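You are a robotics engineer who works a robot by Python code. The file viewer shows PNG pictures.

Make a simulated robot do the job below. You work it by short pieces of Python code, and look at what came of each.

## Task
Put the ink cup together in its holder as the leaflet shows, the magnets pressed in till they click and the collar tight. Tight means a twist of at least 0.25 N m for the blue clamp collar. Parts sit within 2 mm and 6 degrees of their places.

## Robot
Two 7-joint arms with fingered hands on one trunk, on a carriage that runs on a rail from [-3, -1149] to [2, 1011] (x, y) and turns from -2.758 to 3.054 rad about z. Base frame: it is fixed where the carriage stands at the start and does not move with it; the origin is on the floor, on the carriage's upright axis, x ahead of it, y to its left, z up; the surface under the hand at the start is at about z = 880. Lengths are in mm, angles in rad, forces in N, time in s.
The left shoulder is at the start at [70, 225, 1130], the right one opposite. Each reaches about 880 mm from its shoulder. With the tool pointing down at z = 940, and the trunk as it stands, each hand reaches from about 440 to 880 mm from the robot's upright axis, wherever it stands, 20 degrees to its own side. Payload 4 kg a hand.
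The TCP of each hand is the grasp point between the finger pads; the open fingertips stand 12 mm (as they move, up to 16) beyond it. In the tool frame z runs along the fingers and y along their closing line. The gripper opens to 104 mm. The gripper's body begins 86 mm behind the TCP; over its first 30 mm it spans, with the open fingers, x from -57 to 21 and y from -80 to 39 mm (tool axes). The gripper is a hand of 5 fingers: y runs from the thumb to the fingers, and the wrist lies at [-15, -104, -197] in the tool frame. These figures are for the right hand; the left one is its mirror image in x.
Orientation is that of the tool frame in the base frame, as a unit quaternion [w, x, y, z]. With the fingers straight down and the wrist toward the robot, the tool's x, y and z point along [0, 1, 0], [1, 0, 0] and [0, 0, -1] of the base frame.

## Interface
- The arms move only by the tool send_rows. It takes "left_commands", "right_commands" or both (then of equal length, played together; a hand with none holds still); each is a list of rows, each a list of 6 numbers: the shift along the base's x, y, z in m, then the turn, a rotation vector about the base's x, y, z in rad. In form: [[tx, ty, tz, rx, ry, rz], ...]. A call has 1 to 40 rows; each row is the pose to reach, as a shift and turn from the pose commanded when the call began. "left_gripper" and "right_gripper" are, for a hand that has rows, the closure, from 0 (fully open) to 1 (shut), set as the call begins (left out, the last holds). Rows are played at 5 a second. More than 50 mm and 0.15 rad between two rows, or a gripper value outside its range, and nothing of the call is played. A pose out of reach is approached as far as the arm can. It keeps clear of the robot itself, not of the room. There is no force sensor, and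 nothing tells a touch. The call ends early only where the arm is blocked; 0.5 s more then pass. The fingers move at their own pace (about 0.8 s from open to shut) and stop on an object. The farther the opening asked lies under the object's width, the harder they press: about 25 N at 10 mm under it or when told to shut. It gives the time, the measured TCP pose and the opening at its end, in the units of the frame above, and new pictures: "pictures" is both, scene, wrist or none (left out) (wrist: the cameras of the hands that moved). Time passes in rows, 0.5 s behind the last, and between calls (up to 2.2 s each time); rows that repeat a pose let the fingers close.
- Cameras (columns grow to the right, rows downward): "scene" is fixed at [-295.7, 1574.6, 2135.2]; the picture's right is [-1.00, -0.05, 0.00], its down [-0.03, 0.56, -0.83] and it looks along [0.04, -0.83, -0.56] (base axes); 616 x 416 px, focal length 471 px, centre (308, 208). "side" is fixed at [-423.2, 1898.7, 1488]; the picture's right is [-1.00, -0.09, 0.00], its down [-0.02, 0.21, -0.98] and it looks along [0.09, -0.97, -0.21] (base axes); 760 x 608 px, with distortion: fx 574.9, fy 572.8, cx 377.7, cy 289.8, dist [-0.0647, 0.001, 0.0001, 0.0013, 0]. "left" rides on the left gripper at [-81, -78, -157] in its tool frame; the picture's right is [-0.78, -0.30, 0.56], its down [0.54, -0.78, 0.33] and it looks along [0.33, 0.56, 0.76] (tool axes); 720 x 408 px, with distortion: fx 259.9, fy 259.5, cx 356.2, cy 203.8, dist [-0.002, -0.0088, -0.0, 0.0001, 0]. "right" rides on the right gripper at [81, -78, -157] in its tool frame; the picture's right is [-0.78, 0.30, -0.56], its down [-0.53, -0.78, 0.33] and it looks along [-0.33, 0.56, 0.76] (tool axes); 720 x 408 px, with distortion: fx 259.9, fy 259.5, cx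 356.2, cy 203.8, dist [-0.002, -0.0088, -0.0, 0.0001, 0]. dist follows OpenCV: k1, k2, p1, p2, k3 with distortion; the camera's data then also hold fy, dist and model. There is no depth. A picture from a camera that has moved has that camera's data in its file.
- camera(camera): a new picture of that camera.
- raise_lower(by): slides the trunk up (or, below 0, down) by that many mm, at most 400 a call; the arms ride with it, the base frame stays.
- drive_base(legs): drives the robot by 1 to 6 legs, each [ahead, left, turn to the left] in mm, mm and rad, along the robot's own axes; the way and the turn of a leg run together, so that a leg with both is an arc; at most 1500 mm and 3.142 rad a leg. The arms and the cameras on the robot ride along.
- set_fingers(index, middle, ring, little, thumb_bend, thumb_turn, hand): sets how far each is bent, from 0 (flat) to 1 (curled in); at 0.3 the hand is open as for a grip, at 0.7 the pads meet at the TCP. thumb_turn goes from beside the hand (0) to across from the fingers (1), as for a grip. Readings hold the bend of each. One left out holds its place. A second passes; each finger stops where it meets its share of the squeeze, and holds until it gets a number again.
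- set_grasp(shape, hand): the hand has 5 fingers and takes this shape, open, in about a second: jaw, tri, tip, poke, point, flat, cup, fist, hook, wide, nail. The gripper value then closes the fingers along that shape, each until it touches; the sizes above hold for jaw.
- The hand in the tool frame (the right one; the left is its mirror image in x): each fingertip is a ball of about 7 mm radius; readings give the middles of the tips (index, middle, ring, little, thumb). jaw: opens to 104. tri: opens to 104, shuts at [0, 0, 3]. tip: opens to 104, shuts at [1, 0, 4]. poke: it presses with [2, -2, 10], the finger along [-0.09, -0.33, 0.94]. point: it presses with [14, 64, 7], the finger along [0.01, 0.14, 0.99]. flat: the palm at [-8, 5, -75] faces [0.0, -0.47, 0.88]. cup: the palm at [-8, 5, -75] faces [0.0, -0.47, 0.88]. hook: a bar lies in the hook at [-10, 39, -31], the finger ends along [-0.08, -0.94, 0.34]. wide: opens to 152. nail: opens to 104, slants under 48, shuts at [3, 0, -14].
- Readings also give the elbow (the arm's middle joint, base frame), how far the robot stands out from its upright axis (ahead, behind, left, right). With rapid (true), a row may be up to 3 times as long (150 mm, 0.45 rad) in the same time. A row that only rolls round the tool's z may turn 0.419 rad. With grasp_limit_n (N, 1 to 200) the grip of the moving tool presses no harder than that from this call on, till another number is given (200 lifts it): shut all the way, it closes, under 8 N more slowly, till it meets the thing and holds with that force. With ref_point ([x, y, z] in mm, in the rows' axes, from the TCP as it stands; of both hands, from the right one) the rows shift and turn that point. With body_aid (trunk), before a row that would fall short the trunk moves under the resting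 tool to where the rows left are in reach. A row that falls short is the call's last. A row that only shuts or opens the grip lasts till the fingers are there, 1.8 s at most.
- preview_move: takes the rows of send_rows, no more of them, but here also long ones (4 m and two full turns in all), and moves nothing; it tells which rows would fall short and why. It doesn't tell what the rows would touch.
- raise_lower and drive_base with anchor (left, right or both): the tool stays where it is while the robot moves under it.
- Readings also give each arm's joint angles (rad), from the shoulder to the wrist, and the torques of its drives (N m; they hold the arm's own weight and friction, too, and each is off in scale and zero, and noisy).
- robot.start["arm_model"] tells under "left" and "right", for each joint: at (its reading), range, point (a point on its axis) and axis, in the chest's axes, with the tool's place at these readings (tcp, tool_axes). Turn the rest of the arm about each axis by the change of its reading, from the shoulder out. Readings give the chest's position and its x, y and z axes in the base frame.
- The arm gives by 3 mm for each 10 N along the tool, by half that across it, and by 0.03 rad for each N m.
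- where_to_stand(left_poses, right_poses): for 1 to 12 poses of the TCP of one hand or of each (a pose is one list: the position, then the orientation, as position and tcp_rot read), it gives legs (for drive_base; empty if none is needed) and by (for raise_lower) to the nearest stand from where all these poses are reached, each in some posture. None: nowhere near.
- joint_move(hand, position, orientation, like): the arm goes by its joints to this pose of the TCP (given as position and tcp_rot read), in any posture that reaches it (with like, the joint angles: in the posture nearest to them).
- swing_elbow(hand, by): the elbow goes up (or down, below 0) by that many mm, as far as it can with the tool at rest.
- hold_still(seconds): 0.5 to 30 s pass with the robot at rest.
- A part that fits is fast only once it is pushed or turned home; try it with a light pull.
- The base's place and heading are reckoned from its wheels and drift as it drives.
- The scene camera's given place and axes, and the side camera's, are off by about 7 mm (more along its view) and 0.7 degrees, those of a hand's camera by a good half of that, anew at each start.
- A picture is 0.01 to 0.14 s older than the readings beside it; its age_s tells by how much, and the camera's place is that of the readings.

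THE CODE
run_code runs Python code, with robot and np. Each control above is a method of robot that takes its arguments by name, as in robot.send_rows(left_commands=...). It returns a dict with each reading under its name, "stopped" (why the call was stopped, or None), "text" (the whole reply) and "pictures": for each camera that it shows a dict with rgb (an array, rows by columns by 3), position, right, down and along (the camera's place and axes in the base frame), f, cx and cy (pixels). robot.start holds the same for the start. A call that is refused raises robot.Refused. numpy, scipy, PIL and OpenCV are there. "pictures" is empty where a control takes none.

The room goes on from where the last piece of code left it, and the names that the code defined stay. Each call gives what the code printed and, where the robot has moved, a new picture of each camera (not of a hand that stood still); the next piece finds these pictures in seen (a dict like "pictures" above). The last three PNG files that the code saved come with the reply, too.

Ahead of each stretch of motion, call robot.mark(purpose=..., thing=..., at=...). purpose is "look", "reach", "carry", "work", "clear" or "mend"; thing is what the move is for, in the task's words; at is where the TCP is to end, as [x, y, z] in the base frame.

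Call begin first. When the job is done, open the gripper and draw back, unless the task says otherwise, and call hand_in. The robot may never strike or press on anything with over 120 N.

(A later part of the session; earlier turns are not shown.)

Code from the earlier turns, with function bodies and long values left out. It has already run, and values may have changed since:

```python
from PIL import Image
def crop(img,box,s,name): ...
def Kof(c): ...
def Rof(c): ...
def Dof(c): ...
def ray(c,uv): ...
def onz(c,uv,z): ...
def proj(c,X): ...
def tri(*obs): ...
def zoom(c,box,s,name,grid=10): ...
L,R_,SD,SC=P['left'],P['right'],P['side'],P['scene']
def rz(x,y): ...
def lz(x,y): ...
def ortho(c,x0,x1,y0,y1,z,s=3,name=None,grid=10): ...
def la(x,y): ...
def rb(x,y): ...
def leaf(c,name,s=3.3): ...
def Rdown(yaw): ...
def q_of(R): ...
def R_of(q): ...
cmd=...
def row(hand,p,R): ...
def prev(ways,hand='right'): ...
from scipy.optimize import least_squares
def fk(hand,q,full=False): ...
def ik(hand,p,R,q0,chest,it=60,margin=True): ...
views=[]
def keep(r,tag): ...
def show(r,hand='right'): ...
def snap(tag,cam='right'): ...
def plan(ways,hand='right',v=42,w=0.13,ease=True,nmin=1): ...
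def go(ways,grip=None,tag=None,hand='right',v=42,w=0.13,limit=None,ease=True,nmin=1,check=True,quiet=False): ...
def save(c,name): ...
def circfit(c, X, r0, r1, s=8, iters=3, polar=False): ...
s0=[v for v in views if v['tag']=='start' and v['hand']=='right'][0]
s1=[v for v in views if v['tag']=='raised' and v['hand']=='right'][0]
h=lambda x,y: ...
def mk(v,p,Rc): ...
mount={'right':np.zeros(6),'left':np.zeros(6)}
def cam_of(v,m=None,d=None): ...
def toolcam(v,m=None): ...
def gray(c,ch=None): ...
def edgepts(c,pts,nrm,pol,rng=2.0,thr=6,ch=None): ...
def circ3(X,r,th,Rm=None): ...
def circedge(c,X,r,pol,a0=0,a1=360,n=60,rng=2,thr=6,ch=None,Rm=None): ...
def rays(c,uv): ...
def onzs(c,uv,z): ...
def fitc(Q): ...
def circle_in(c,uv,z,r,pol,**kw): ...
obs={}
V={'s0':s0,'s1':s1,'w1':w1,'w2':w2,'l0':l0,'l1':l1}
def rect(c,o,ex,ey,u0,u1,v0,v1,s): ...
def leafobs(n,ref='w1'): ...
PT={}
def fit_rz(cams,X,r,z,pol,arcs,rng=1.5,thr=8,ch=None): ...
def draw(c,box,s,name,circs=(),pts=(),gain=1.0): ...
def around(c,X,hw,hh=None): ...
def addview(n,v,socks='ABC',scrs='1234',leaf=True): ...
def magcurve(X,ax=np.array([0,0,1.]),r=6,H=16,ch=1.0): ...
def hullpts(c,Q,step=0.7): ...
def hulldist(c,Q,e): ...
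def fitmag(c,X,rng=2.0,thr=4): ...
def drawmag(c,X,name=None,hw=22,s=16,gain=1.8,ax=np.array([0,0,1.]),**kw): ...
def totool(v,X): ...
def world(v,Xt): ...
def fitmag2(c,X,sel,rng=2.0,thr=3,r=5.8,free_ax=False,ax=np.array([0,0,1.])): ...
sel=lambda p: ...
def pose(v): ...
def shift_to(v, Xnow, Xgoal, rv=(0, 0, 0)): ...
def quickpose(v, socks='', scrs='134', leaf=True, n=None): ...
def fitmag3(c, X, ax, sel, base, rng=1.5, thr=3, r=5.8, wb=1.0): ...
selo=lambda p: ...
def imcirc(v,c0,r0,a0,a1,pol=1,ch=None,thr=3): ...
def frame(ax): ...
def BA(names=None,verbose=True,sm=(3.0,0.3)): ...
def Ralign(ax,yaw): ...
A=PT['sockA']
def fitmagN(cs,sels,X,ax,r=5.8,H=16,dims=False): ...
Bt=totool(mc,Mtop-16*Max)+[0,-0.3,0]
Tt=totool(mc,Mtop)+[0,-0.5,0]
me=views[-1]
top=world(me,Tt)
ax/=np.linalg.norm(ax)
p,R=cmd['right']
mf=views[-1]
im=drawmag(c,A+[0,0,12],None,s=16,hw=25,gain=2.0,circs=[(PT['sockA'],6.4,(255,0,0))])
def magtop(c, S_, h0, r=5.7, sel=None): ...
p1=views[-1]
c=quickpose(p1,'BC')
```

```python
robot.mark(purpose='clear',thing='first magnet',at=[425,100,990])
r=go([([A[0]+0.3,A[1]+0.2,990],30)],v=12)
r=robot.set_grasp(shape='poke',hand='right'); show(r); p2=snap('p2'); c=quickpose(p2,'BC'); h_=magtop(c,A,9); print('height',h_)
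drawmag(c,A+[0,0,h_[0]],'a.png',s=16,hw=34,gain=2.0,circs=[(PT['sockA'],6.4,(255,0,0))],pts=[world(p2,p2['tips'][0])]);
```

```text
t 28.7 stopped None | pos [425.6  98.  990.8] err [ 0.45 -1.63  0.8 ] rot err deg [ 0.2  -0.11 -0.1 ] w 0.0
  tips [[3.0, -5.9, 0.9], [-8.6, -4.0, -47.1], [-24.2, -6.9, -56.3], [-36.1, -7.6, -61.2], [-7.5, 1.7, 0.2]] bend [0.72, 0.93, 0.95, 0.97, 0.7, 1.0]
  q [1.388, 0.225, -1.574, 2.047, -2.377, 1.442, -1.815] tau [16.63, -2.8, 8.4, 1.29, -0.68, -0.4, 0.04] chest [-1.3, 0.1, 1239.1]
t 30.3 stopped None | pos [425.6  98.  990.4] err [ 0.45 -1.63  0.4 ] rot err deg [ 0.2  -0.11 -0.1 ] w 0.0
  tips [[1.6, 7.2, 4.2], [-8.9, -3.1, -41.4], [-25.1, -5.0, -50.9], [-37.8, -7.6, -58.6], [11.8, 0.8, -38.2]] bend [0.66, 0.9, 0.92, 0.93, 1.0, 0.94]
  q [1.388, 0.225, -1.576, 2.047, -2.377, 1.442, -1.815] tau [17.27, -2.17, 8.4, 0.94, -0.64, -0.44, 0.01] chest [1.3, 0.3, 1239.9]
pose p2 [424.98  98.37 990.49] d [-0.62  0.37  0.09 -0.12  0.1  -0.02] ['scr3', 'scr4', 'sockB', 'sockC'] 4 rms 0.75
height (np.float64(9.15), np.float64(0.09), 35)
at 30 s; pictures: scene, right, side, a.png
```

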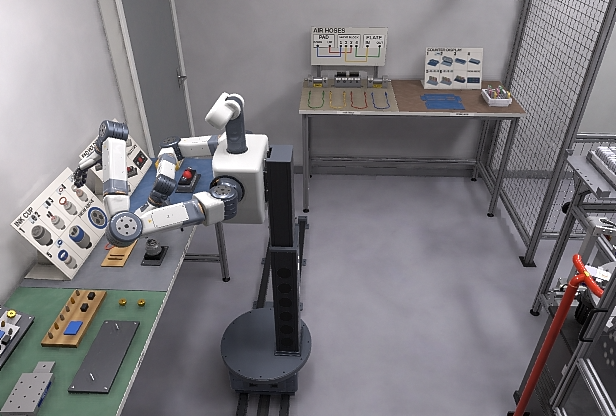

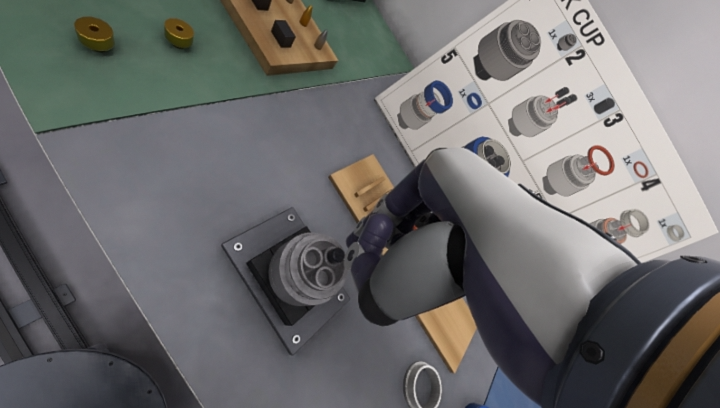

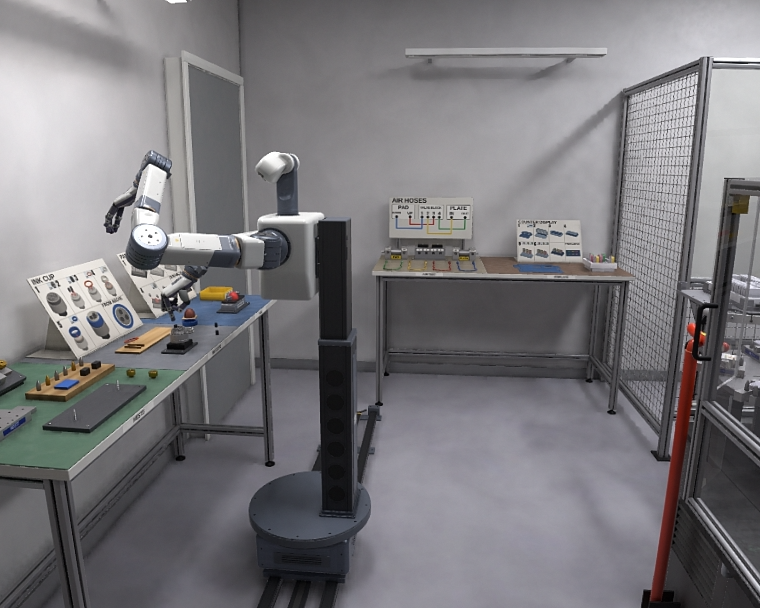

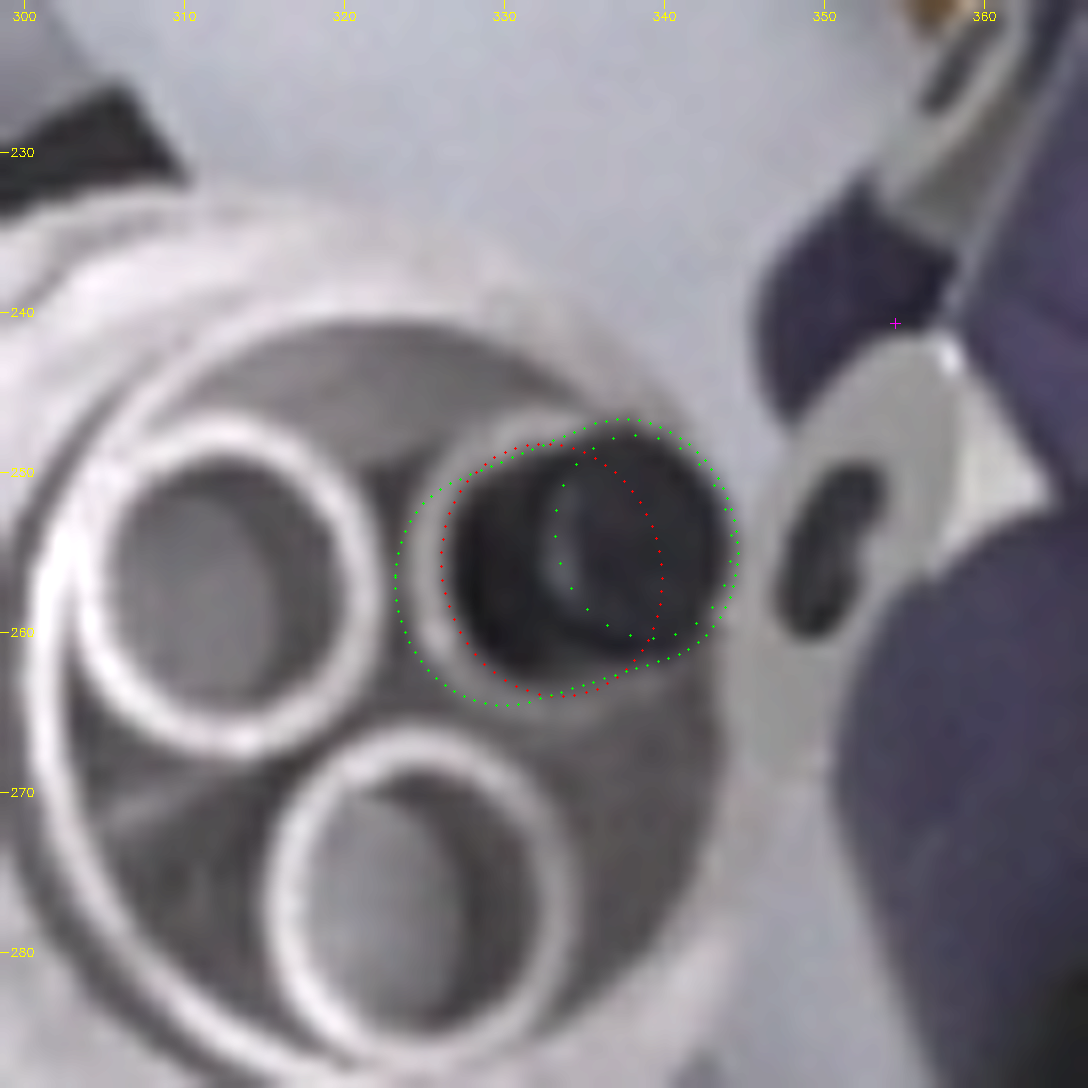

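```python
robot.mark(purpose='work',thing='first magnet',at=[421,95,975])
R=Rdown(30); tip=np.array([1.8,6.5,4.0]); pz=lambda S_,z,R=R,tip=tip:np.r_[(S_-R.apply(tip))[:2]+[0,0.6],z]
r=go([(pz(A,982),R)],v=8,tag='p3'); c=quickpose(views[-1],'BC'); print('tip',world(views[-1],views[-1]['tips'][0])-A)
```

```text
t 31.2 stopped None | pos [419.6  94.7 983. ] err [-0.52 -0.52  1.  ] rot err deg [ 0.04 -0.16 -0.1 ] w 0.0
  tips [[1.1, 0.8, 3.3], [-9.2, -3.6, -47.1], [-25.5, -7.5, -55.0], [-38.3, -9.1, -62.5], [5.7, -2.4, -41.1]] bend [0.71, 0.93, 0.95, 0.96, 1.0, 1.0]
  q [1.375, 0.236, -1.592, 2.065, -2.398, 1.44, -1.803] tau [16.37, -2.5, 8.3, 0.88, -0.61, -0.58, -0.02] chest [1.4, 0.3, 1239.9]
pose p3 [420.28  94.83 982.82] d [ 0.68  0.13 -0.18 -0.    0.13  0.02] ['scr1', 'scr3', 'scr4', 'sockB', 'sockC'] 5 rms 0.72
tip [-4.42 -3.25 21.98]
at 31 s; pictures: scene, right, side
```

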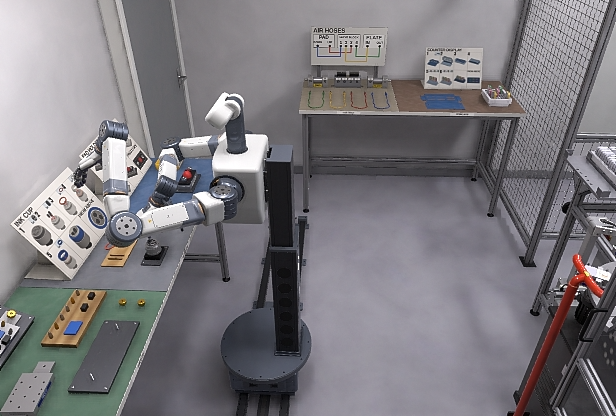

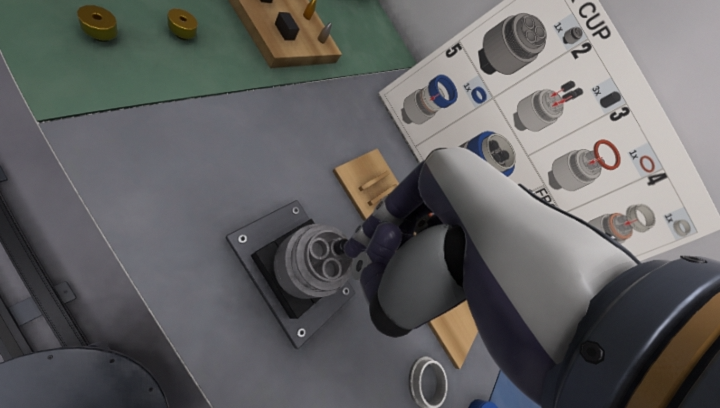

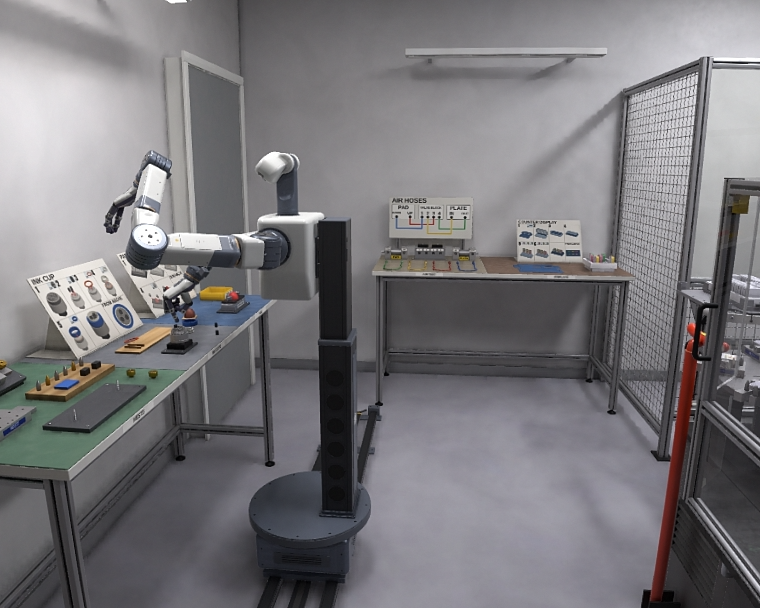

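```python
tip=np.array([1.6,0.3,3.4])
r=go([(pz(A,979,R,tip),R),(pz(A,965,R,tip),R)],v=4,tag='p4',ease=False); v=views[-1]; c=quickpose(v,'BC'); print('tip',world(v,v['tips'][0])-A)
im=drawmag(c,A+[0,0,8.5],None,s=16,hw=25,gain=2.0,circs=[(PT['sockA'],6.4,(255,0,0))],pts=[world(v,v['tips'][0])])
robot.mark(purpose='clear',thing='first magnet',at=[425,99,1000])
r=go([(pz(A,1000,R,tip),R)],v=18,tag='p5'); v=views[-1]; c=quickpose(v,'BC'); h_=magtop(c,A,9); print('height',h_)
Image.fromarray(np.hstack([im,drawmag(c,A+[0,0,h_[0]],None,s=16,hw=25,gain=2.0,circs=[(PT['sockA'],6.4,(255,0,0))])])).save('a.png')
```

```text
t 32.9 stopped None | pos [426.7  99.2 974. ] err [1.31 0.7  9.  ] rot err deg [ 0.52 -0.7  -0.16] w 0.0
  tips [[2.7, -2.0, 1.8], [-9.2, -3.6, -47.1], [-25.5, -7.5, -55.0], [-38.3, -9.1, -62.5], [5.7, -2.4, -41.1]] bend [0.71, 0.93, 0.95, 0.96, 1.0, 1.0]
  q [1.36, 0.229, -1.607, 2.035, -2.431, 1.412, -1.805] tau [8.69, -3.29, -0.59, 2.13, 1.49, -0.61, -0.03] chest [-1.2, -0.0, 1240.0]
pose p4 [427.14  99.01 974.64] d [ 0.44 -0.19  0.64  0.09  0.13  0.01] ['scr1', 'scr3', 'scr4', 'sockB', 'sockC'] 5 rms 0.86
tip [-0.77  0.94 15.28]
t 33.8 stopped None | pos [425.2 100.2 999.5] err [-0.19  1.7  -0.5 ] rot err deg [-0.17 -0.3  -0.1 ] w 0.0
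  tips [[1.7, 1.5, 3.1], [-9.2, -3.6, -47.1], [-24.3, -7.0, -55.7], [-38.3, -9.1, -62.5], [5.7, -2.4, -41.1]] bend [0.71, 0.93, 0.95, 0.96, 1.0, 1.0]
  q [1.408, 0.222, -1.566, 2.049, -2.353, 1.449, -1.815] tau [17.82, -2.63, 8.9, 1.03, -0.54, -0.35, 0.04] chest [0.1, -0.4, 1239.8]
pose p5 [424.68  99.56 999.89] d [-0.52 -0.64  0.39  0.14  0.19  0.01] ['scr1', 'scr3', 'scr4', 'sockB', 'sockC'] 5 rms 0.96
height (np.float64(9.41), np.float64(0.16), 34)
at 34 s; pictures: scene, right, side, a.png
```

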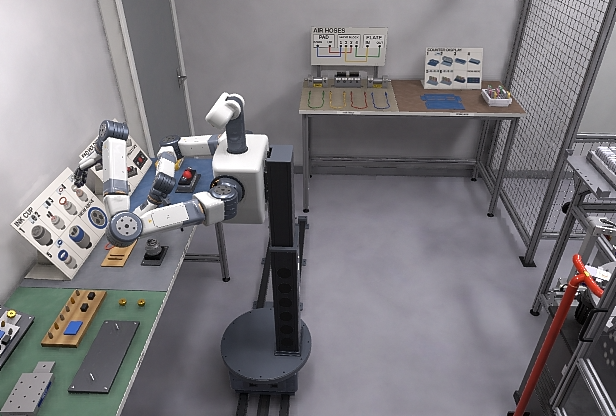

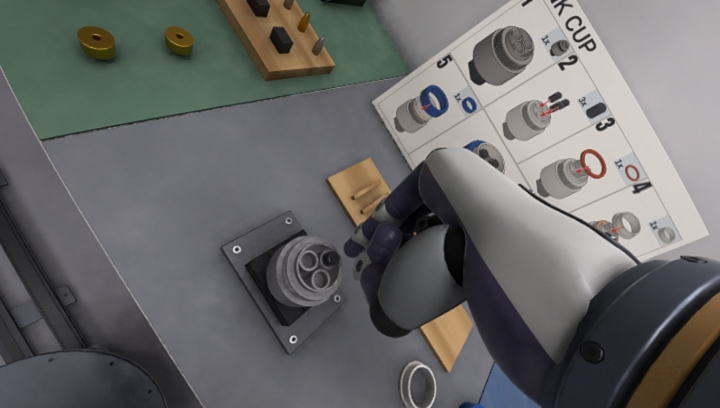

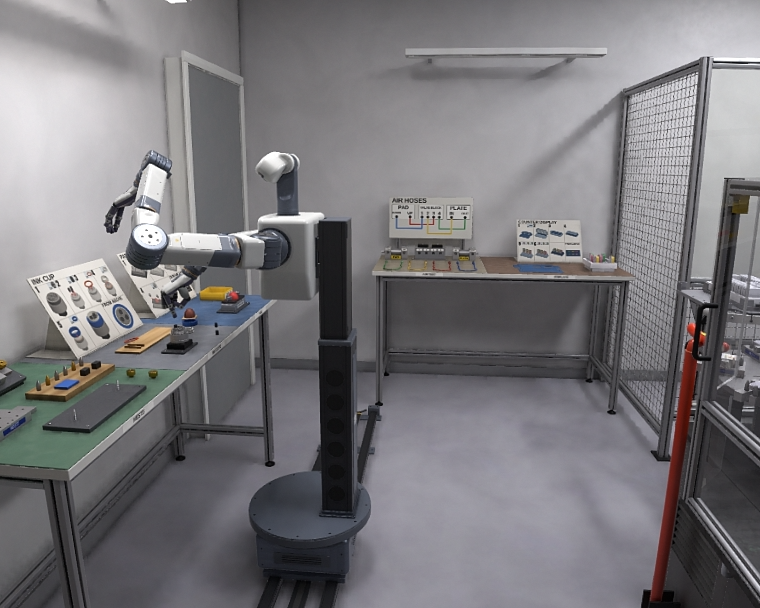

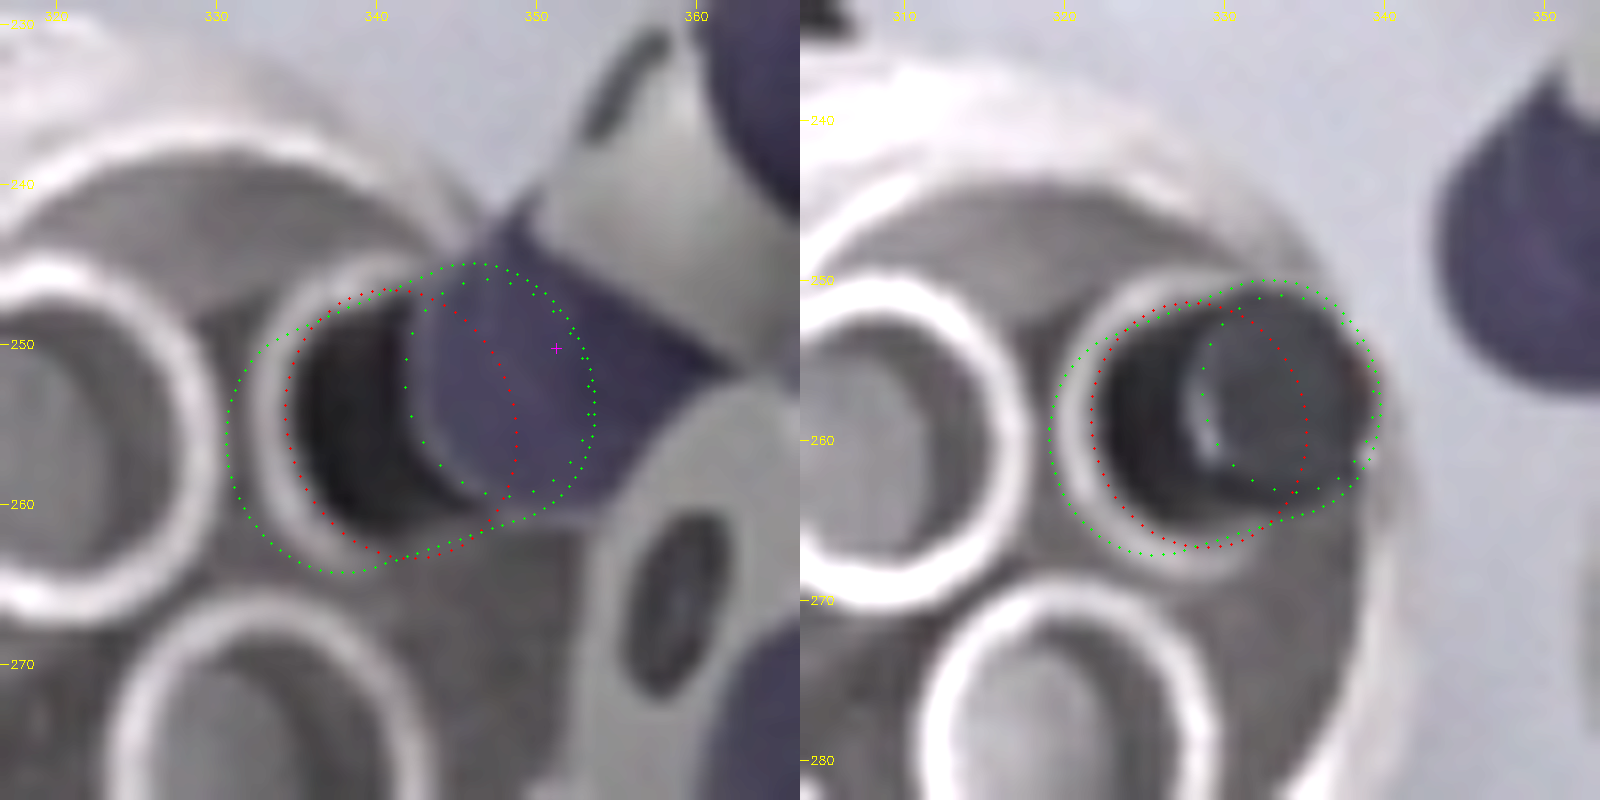

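```python
BA(verbose=False); A=PT['sockA']; print(A,PT['mag1'],mount['right'])
ZM=PT['mag1'][2]
est={}
for k,uv in {'m2':rz(713,962),'m3':rz(1034,950)}.items():
    est[k]=np.mean([fitmag(cam_of(v),onz(cam_of(v),uv,ZM))[0] for v in(s0,s1)],0); print(k,est[k])
robot.mark(purpose='reach',thing='second magnet',at=list(est['m2']))
r=robot.set_grasp(shape='tip',hand='right')
M=est['m2']
for yaw in (55,60,65): print(yaw,prev([([400,30,1000],45),([M[0],M[1],930],yaw),([M[0],M[1],897],yaw),([M[0],M[1],960],yaw),([409,108,990],60),([409,108,968],60)])['text'][:150])
```

```text
[425.27  99.52 956.93] [480.44  45.44 896.71] [-2.27  0.94  5.11  0.25  0.07  0.09]
m2 [349.57 -77.12 896.71]
m3 [ 391.64 -177.23  896.71]
55 every row is in reach
right fingertips at the last pose, as now bent (base frame): [[435.0, 153.0, 964.0], [415.0, 100.0, 1016.0], [427.0, 89.0, 1025.
60 every row is in reach
right fingertips at the last pose, as now bent (base frame): [[435.0, 154.0, 964.0], [415.0, 100.0, 1016.0], [427.0, 89.0, 1025.
65 every row is in reach
right fingertips at the last pose, as now bent (base frame): [[435.0, 154.0, 964.0], [415.0, 100.0, 1016.0], [427.0, 89.0, 1025.
at 35 s; pictures: scene, right, side
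```

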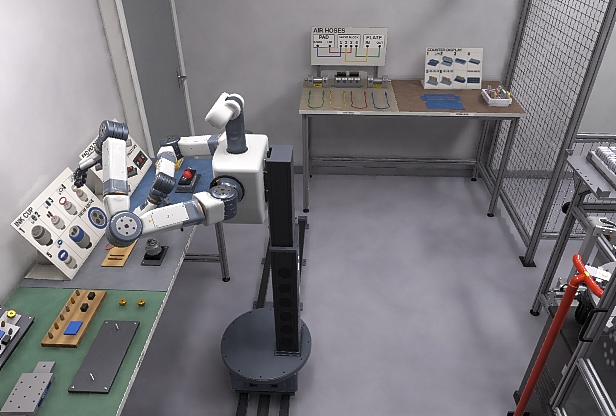

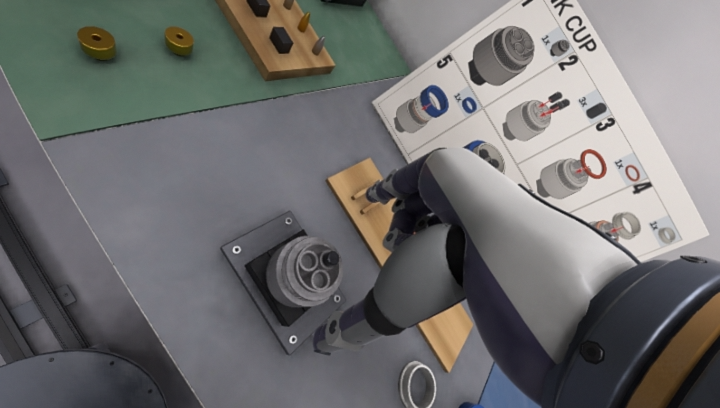

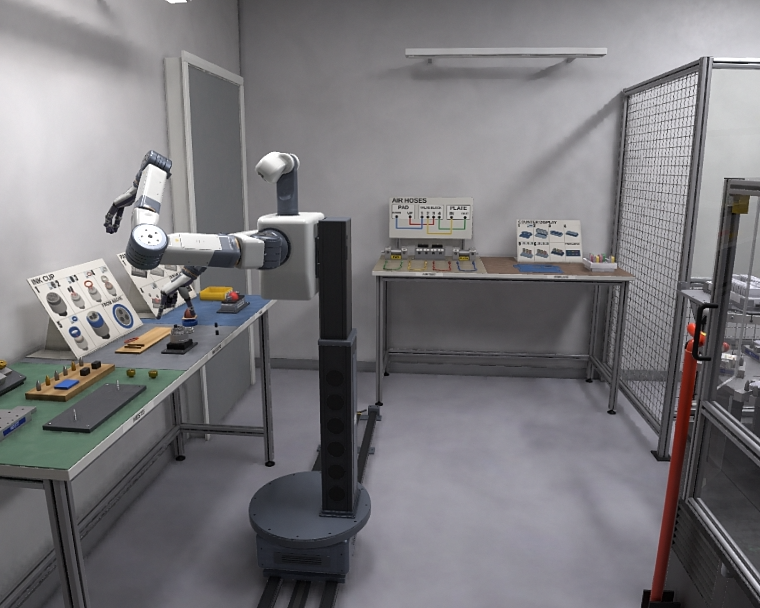

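```python
r=go([([392,20,992],45),([M[0]+2,M[1]+6,945],60),([M[0],M[1],918],60)],grip=0.75,tag='a2'); v=views[-1]; c=quickpose(v,'BC','1234')
o=fitmag(c,M,rng=2.5); print(o); drawmag(c,o[0],'a.png',hw=40,s=14); a2v=v
```

```text
t 38.8 stopped None | pos [349.3 -77.4 918.1] err [-0.27 -0.28  0.1 ] rot err deg [0.03 0.11 0.09] w 24.2
  tips [[1.0, 16.7, 3.3], [-8.8, -4.2, -47.8], [-24.3, -7.0, -55.7], [-37.0, -7.9, -61.6], [0.5, -18.4, 1.7]] bend [0.62, 0.93, 0.96, 0.97, 0.61, 1.0]
  q [1.257, 0.946, -1.74, 2.409, -2.37, 0.871, -2.529] tau [11.51, 0.7, 6.38, 3.76, -0.31, -1.01, 0.05] chest [0.5, -0.1, 1238.3]
pose a2 [349.44 -77.26 918.25] d [ 0.14  0.14  0.15  0.03  0.04 -0.04] [] 14 rms 7.67
(array([349.25, -77.54, 896.71]), np.float64(-0.24), np.float64(0.26), 88, 90)
at 39 s; pictures: scene, right, side, a.png
```

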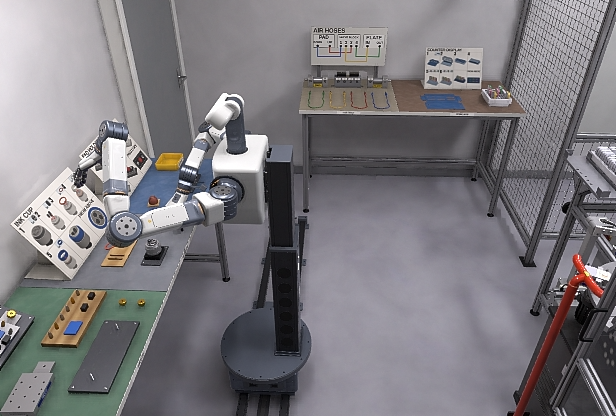

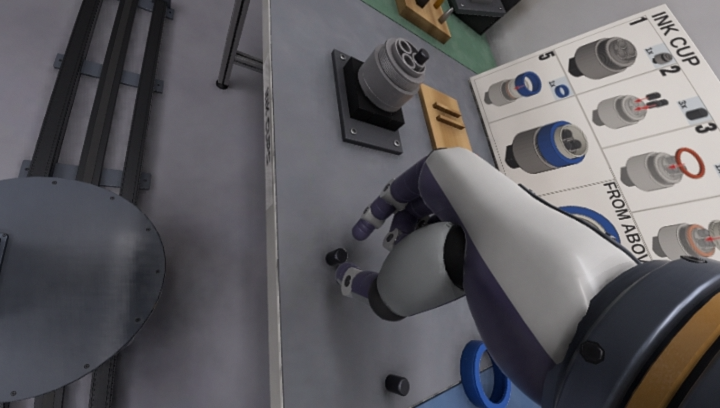

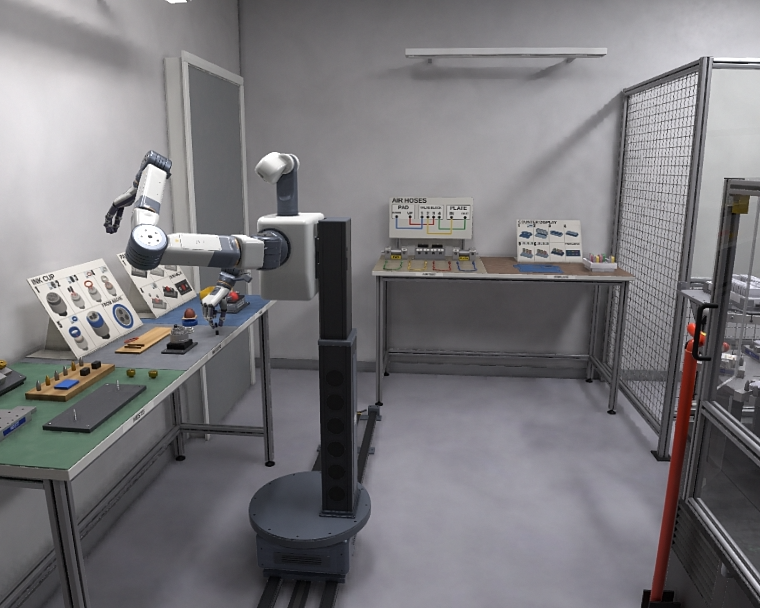

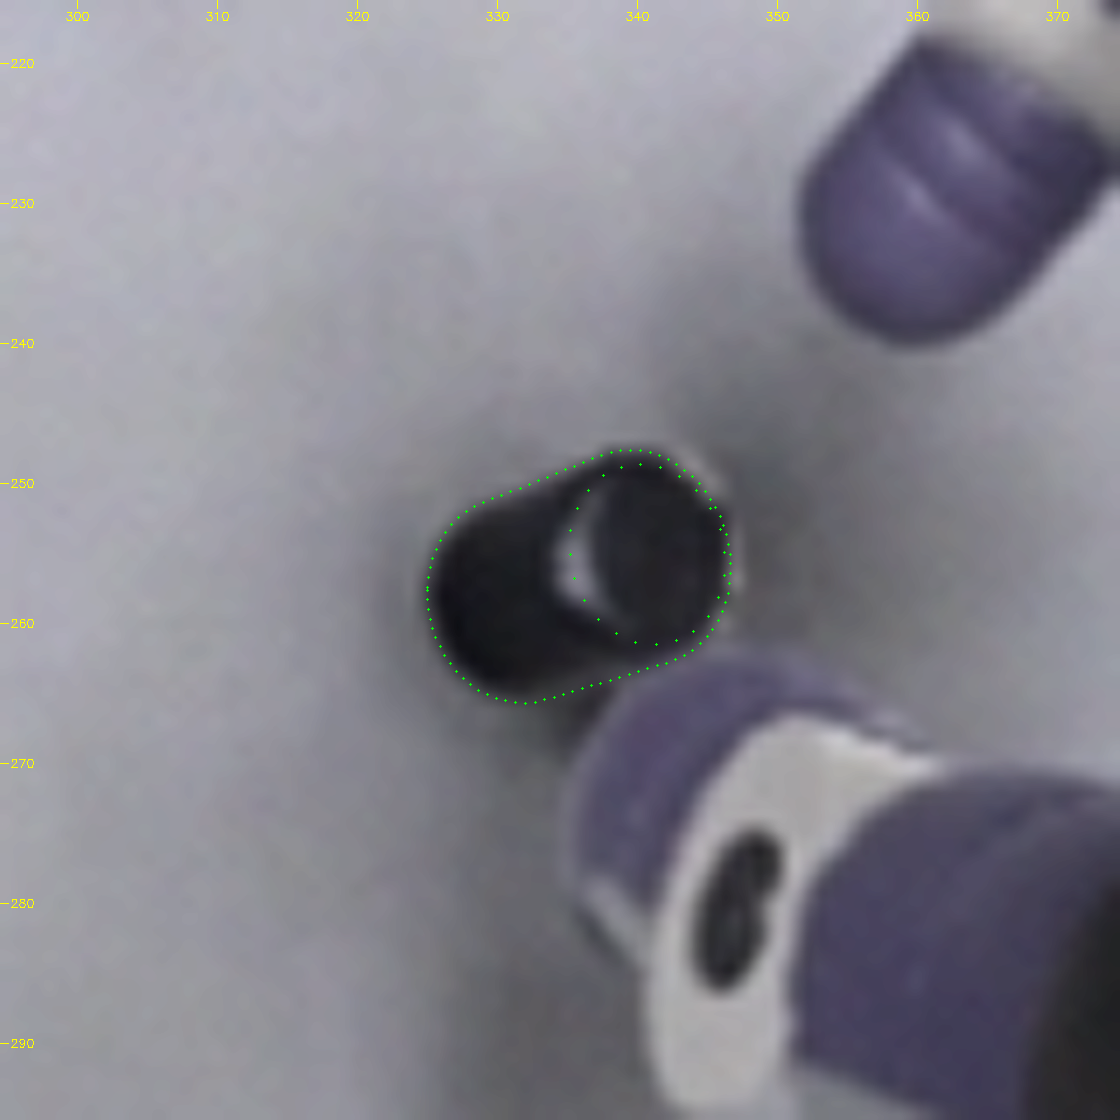

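```python
for k in [k for k in obs if k[0]=='a2']: obs.pop(k)
V.pop('a2')
M=o[0]; R=Rdown(60)
p=M-R.apply([0.3,-0.8,0]); p[2]=ZM-0.1
r=go([(p,R)],v=9,tag='b2'); v=views[-1]; c=cam_of(v); o=fitmag(c,M); print(o,'tool',totool(v,o[0])); b2v=v; Mb=o[0]
im=drawmag(c,o[0],None,hw=25,s=16)
e=totool(v,o[0])-[0.3,-0.8,0.5]
if np.abs(e).max()<1.3:
    r=go([(p,R)],grip=1.0,limit=10,tag='c2'); v=views[-1]; c=cam_of(v); im=np.hstack([im,drawmag(c,world(v,totool(b2v,Mb)),None,hw=25,s=16)])
Image.fromarray(im).save('a.png')
```

```text
t 39.9 stopped None | pos [348.4 -76.5 897.2] err [-1.51  0.49  0.59] rot err deg [0.03 0.11 0.09] w 25.9
  tips [[0.5, 18.5, 3.8], [-8.2, -3.8, -47.2], [-24.3, -7.0, -55.7], [-37.0, -7.9, -61.6], [-0.4, -20.9, 2.6]] bend [0.6, 0.93, 0.95, 0.96, 0.6, 1.0]
  q [1.203, 0.937, -1.758, 2.379, -2.442, 0.848, -2.52] tau [11.73, 0.49, 5.89, 3.9, -0.37, -1.04, 0.07] chest [0.4, -0.2, 1238.3]
(array([349.57, -77.09, 896.71]), np.float64(-0.51), np.float64(0.53), 96, 98) tool [-1.31  0.08  0.48]
at 40 s; pictures: scene, right, side, a.png
```

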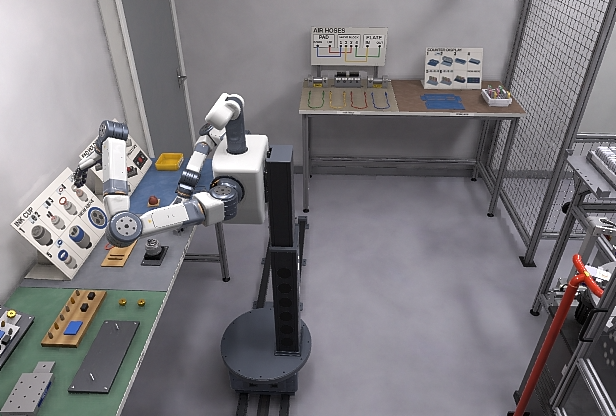

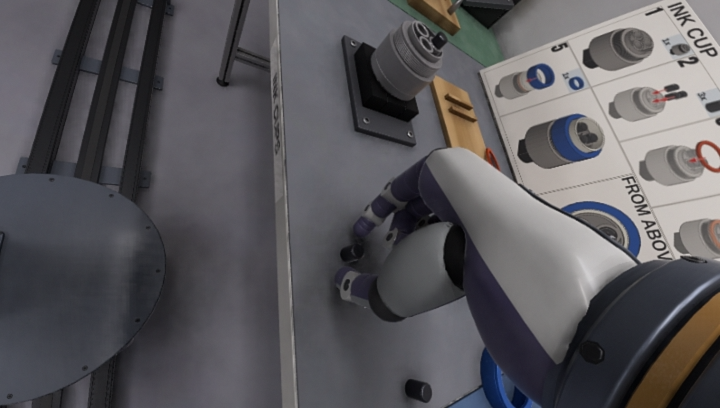

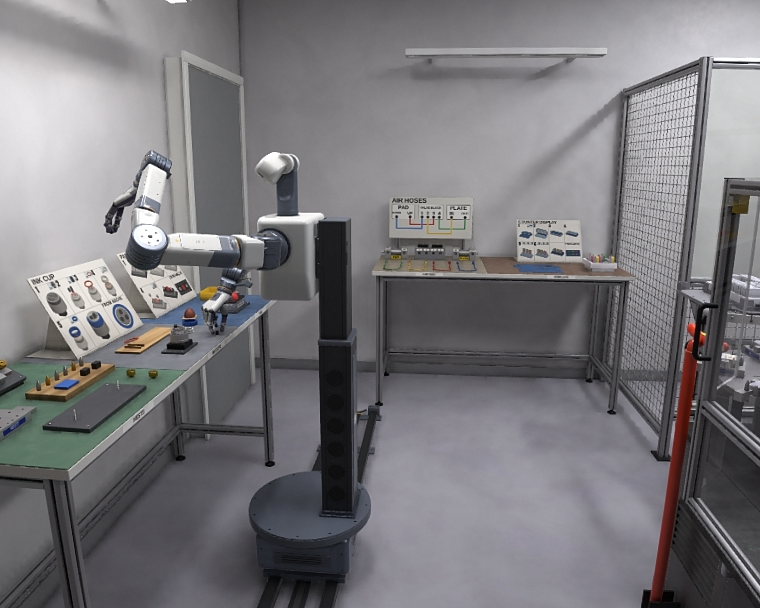

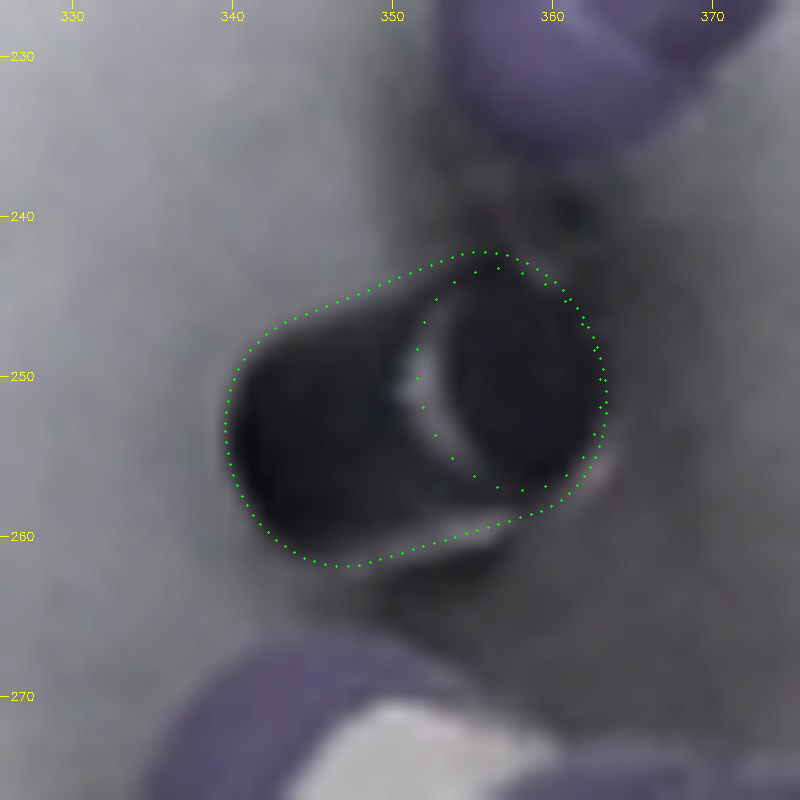

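```python
p=p+R.apply([-1.3,0.6,0])
r=go([(p,R)],tag='b2b'); v=views[-1]; c=cam_of(v); o=fitmag(c,M); Tt2=totool(v,o[0]); print('tool',Tt2)
im=drawmag(c,o[0],None,hw=22,s=12)
r=go([(p,R)],grip=1.0,limit=10,tag='c2'); v=views[-1]; c=cam_of(v); im=np.hstack([im,drawmag(c,world(v,Tt2),None,hw=22,s=12)]); c2v=v
Image.fromarray(im).save('a.png')
```

```text
t 40.4 stopped None | pos [349.6 -78.4 898. ] err [-1.74 -1.28  1.39] rot err deg [-0.11  0.03 -0.02] w 25.9
  tips [[0.5, 18.5, 3.8], [-8.2, -3.8, -47.2], [-24.3, -7.0, -55.7], [-37.0, -7.9, -61.6], [-0.4, -20.9, 2.6]] bend [0.6, 0.93, 0.95, 0.96, 0.6, 1.0]
  q [1.204, 0.939, -1.758, 2.375, -2.433, 0.843, -2.527] tau [12.29, 0.11, 6.1, 3.8, -0.17, -1.1, -0.04] chest [0.4, -0.2, 1238.3]
tool [0.37 0.36 1.29]
t 41.9 stopped None | pos [349.6 -78.2 898.1] err [-1.74 -1.08  1.49] rot err deg [-0.14 -0.08 -0.02] w 9.0
  tips [[1.3, 9.5, 3.9], [-9.8, -3.2, -51.4], [-25.1, -6.4, -59.6], [-36.9, -7.1, -65.4], [0.2, -12.3, 2.0]] bend [0.67, 0.96, 0.98, 0.99, 0.66, 1.0]
  q [1.204, 0.939, -1.758, 2.375, -2.433, 0.843, -2.527] tau [11.61, 0.6, 6.14, 3.95, -0.26, -0.99, 0.03] chest [0.4, -0.2, 1238.3]
at 42 s; pictures: scene, right, side, a.png
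```

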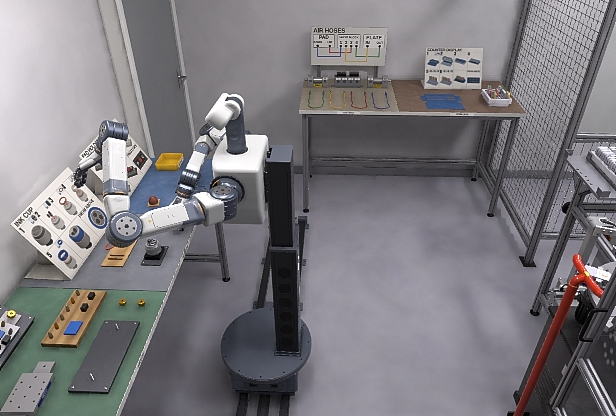

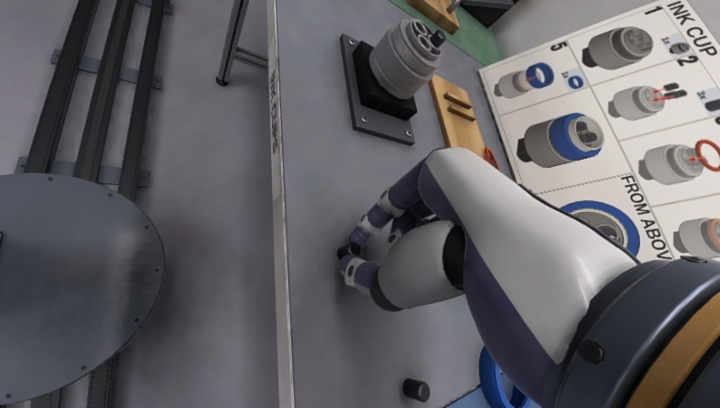

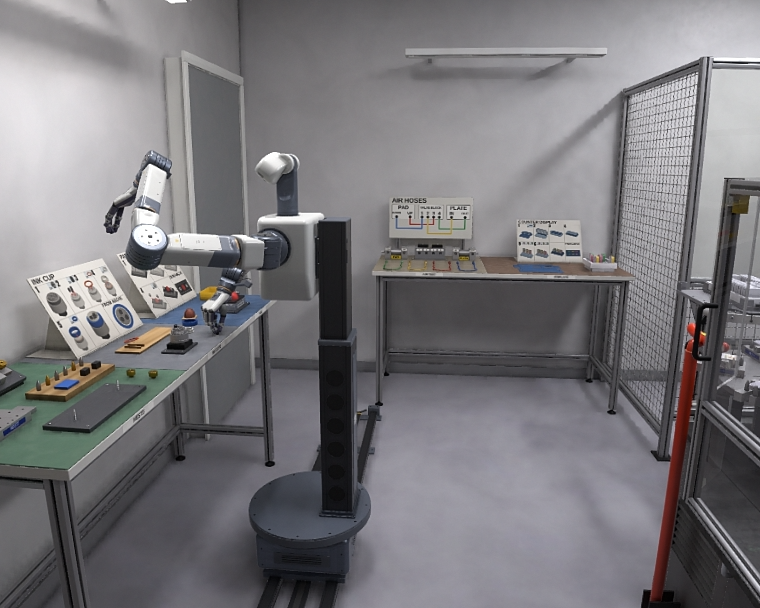

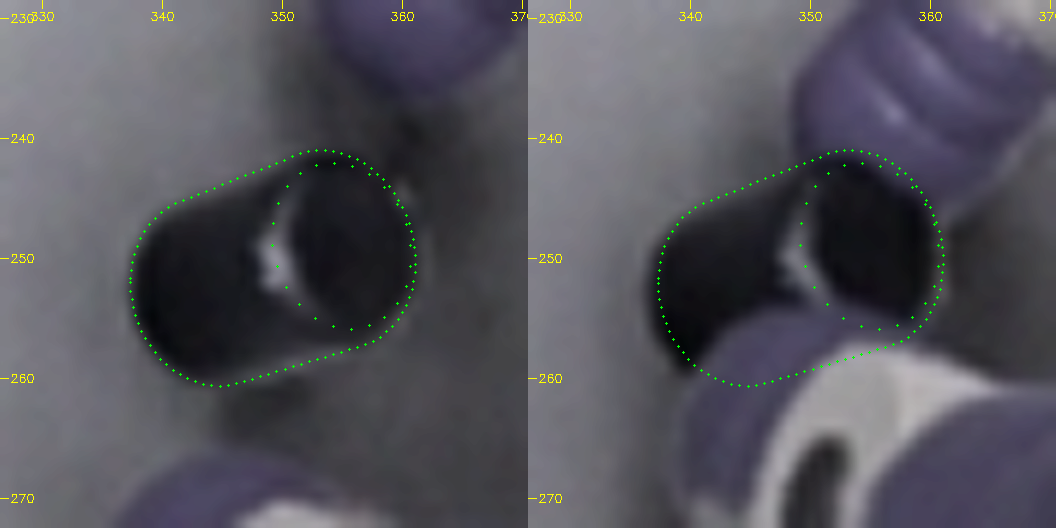

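```python
Cs=PT['sockC']; robot.mark(purpose='carry',thing='second magnet',at=[410,109,970])
pc=Cs-R.apply([0.4,-1.6,0]); pc[2]=Cs[2]+4+17.3
r=go([([p[0]+2,p[1]+6,935],60),([380,10,995],60),([pc[0]-3,pc[1]-9,996],60),(pc,60)],tag='h3',v=36); v=views[-1]; h3=v
c=quickpose(v,'B','1234',leaf=False)
ims=[]
for fa in (False,True):
    o=fitmag2(c,world(v,[0.4,-1.2,1.3]),sel,free_ax=fa); bt=o[0]-o[1]/np.linalg.norm(o[1])*16
    print(o[:5],'tool top',totool(v,o[0]),'bottom-C',bt-Cs,totool(v,bt)); ims.append(drawmag(c,o[0],ax=o[1],s=16,hw=25,gain=2.2,circs=[(PT['sock'+k],6.4,(255,0,0)) for k in 'ABC']))
Image.fromarray(np.hstack(ims)).save('a.png')
cc=cam_of(c2v)
for fa in (False,True):
    o=fitmag2(cc,world(c2v,[0.4,-1.2,1.3]),sel,free_ax=fa); bt=o[0]-o[1]/np.linalg.norm(o[1])*16; print('at pick',o[1:5],totool(c2v,o[0]),totool(c2v,bt))
```

```text
t 44.2 stopped None | pos [410.7 107.5 979.2] err [-0.12 -2.2   1.  ] rot err deg [-0.11  0.03 -0.02] w 0.0
  tips [[2.2, 3.8, 3.9], [-8.2, -4.0, -50.0], [-23.2, -6.8, -57.5], [-36.2, -7.7, -63.6], [0.0, -8.0, 3.9]] bend [0.69, 0.95, 0.97, 0.98, 0.7, 1.0]
  q [1.407, 0.309, -1.621, 2.011, -2.194, 1.056, -2.358] tau [16.67, -1.97, 8.74, 1.72, -0.47, -1.03, 0.05] chest [-0.8, -0.2, 1242.5]
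pose h3 [410.24 108.09 978.32] d [-0.46  0.59 -0.88  0.05  0.02  0.03] ['scr3', 'scr4'] 2 rms 0.66
(array([407.72, 106.69, 977.02]), array([0., 0., 1.]), np.float64(0.73), np.float64(0.73), 29) tool top [ 1.48 -2.48  1.3 ] bottom-C [-1.95 -1.83  4.11] [ 1.47 -2.45 17.3 ]
(array([409.71, 103.78, 977.02]), array([ 0.49, -0.3 ,  1.  ]), np.float64(0.11), np.float64(0.21), 56) tool top [-1.7 -4.   1.3] bottom-C [-6.78 -0.61  6.24] [ 6.26 -3.81 15.18]
at pick (array([0., 0., 1.]), np.float64(0.07), np.float64(0.09), 55) [ 0.98 -0.63  1.3 ] [ 1.02 -0.61 17.3 ]
at pick (array([0.05, 0.02, 1.  ]), np.float64(0.01), np.float64(0.1), 54) [ 0.7  -0.17  1.3 ] [ 1.2  -0.83 17.28]
at 44 s; pictures: scene, right, side, a.png
```

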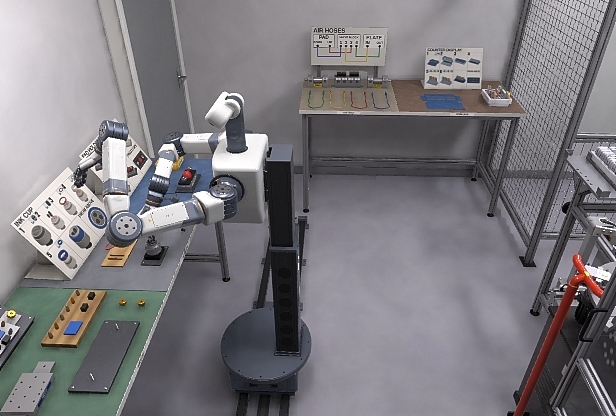

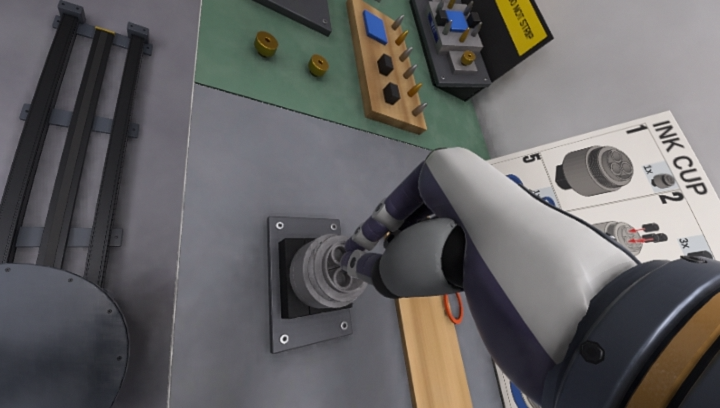

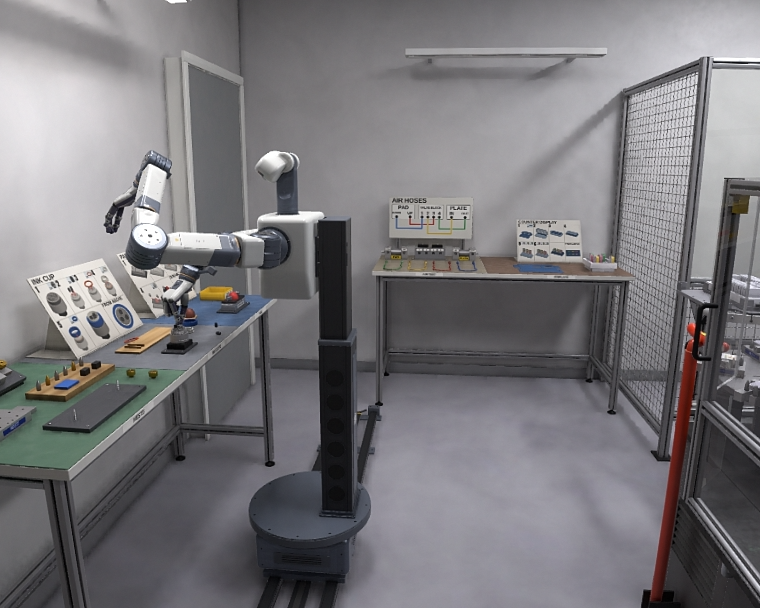

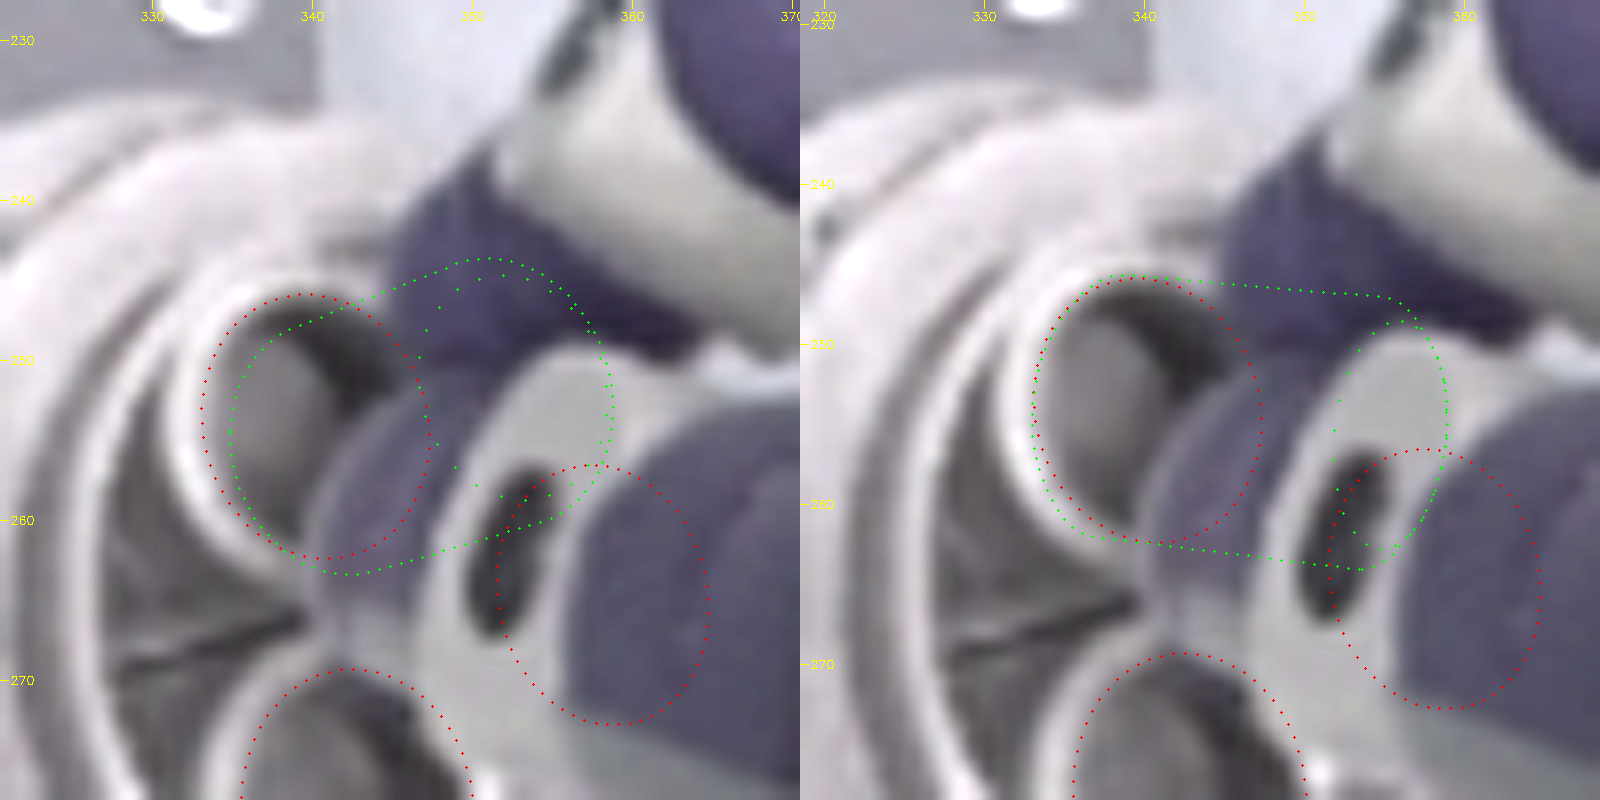

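```python
a=zoom(seen['side'],(195,312,245,347),16,None); b=zoom(SD,(195,312,245,347),16,None)
Image.fromarray(np.hstack([a,b])).save('a.png')
lv=snap('l2','left'); cl=cam_of(lv); save(lv,'b.png'); print(proj(cl,[M,est['m3']]))
zoom(seen['scene'],(160,205,205,245),16,'c.png');
```

```text
[[727.77 307.42]
 [774.56 241.53]]
at 46 s; pictures: a.png, b.png, c.png
```

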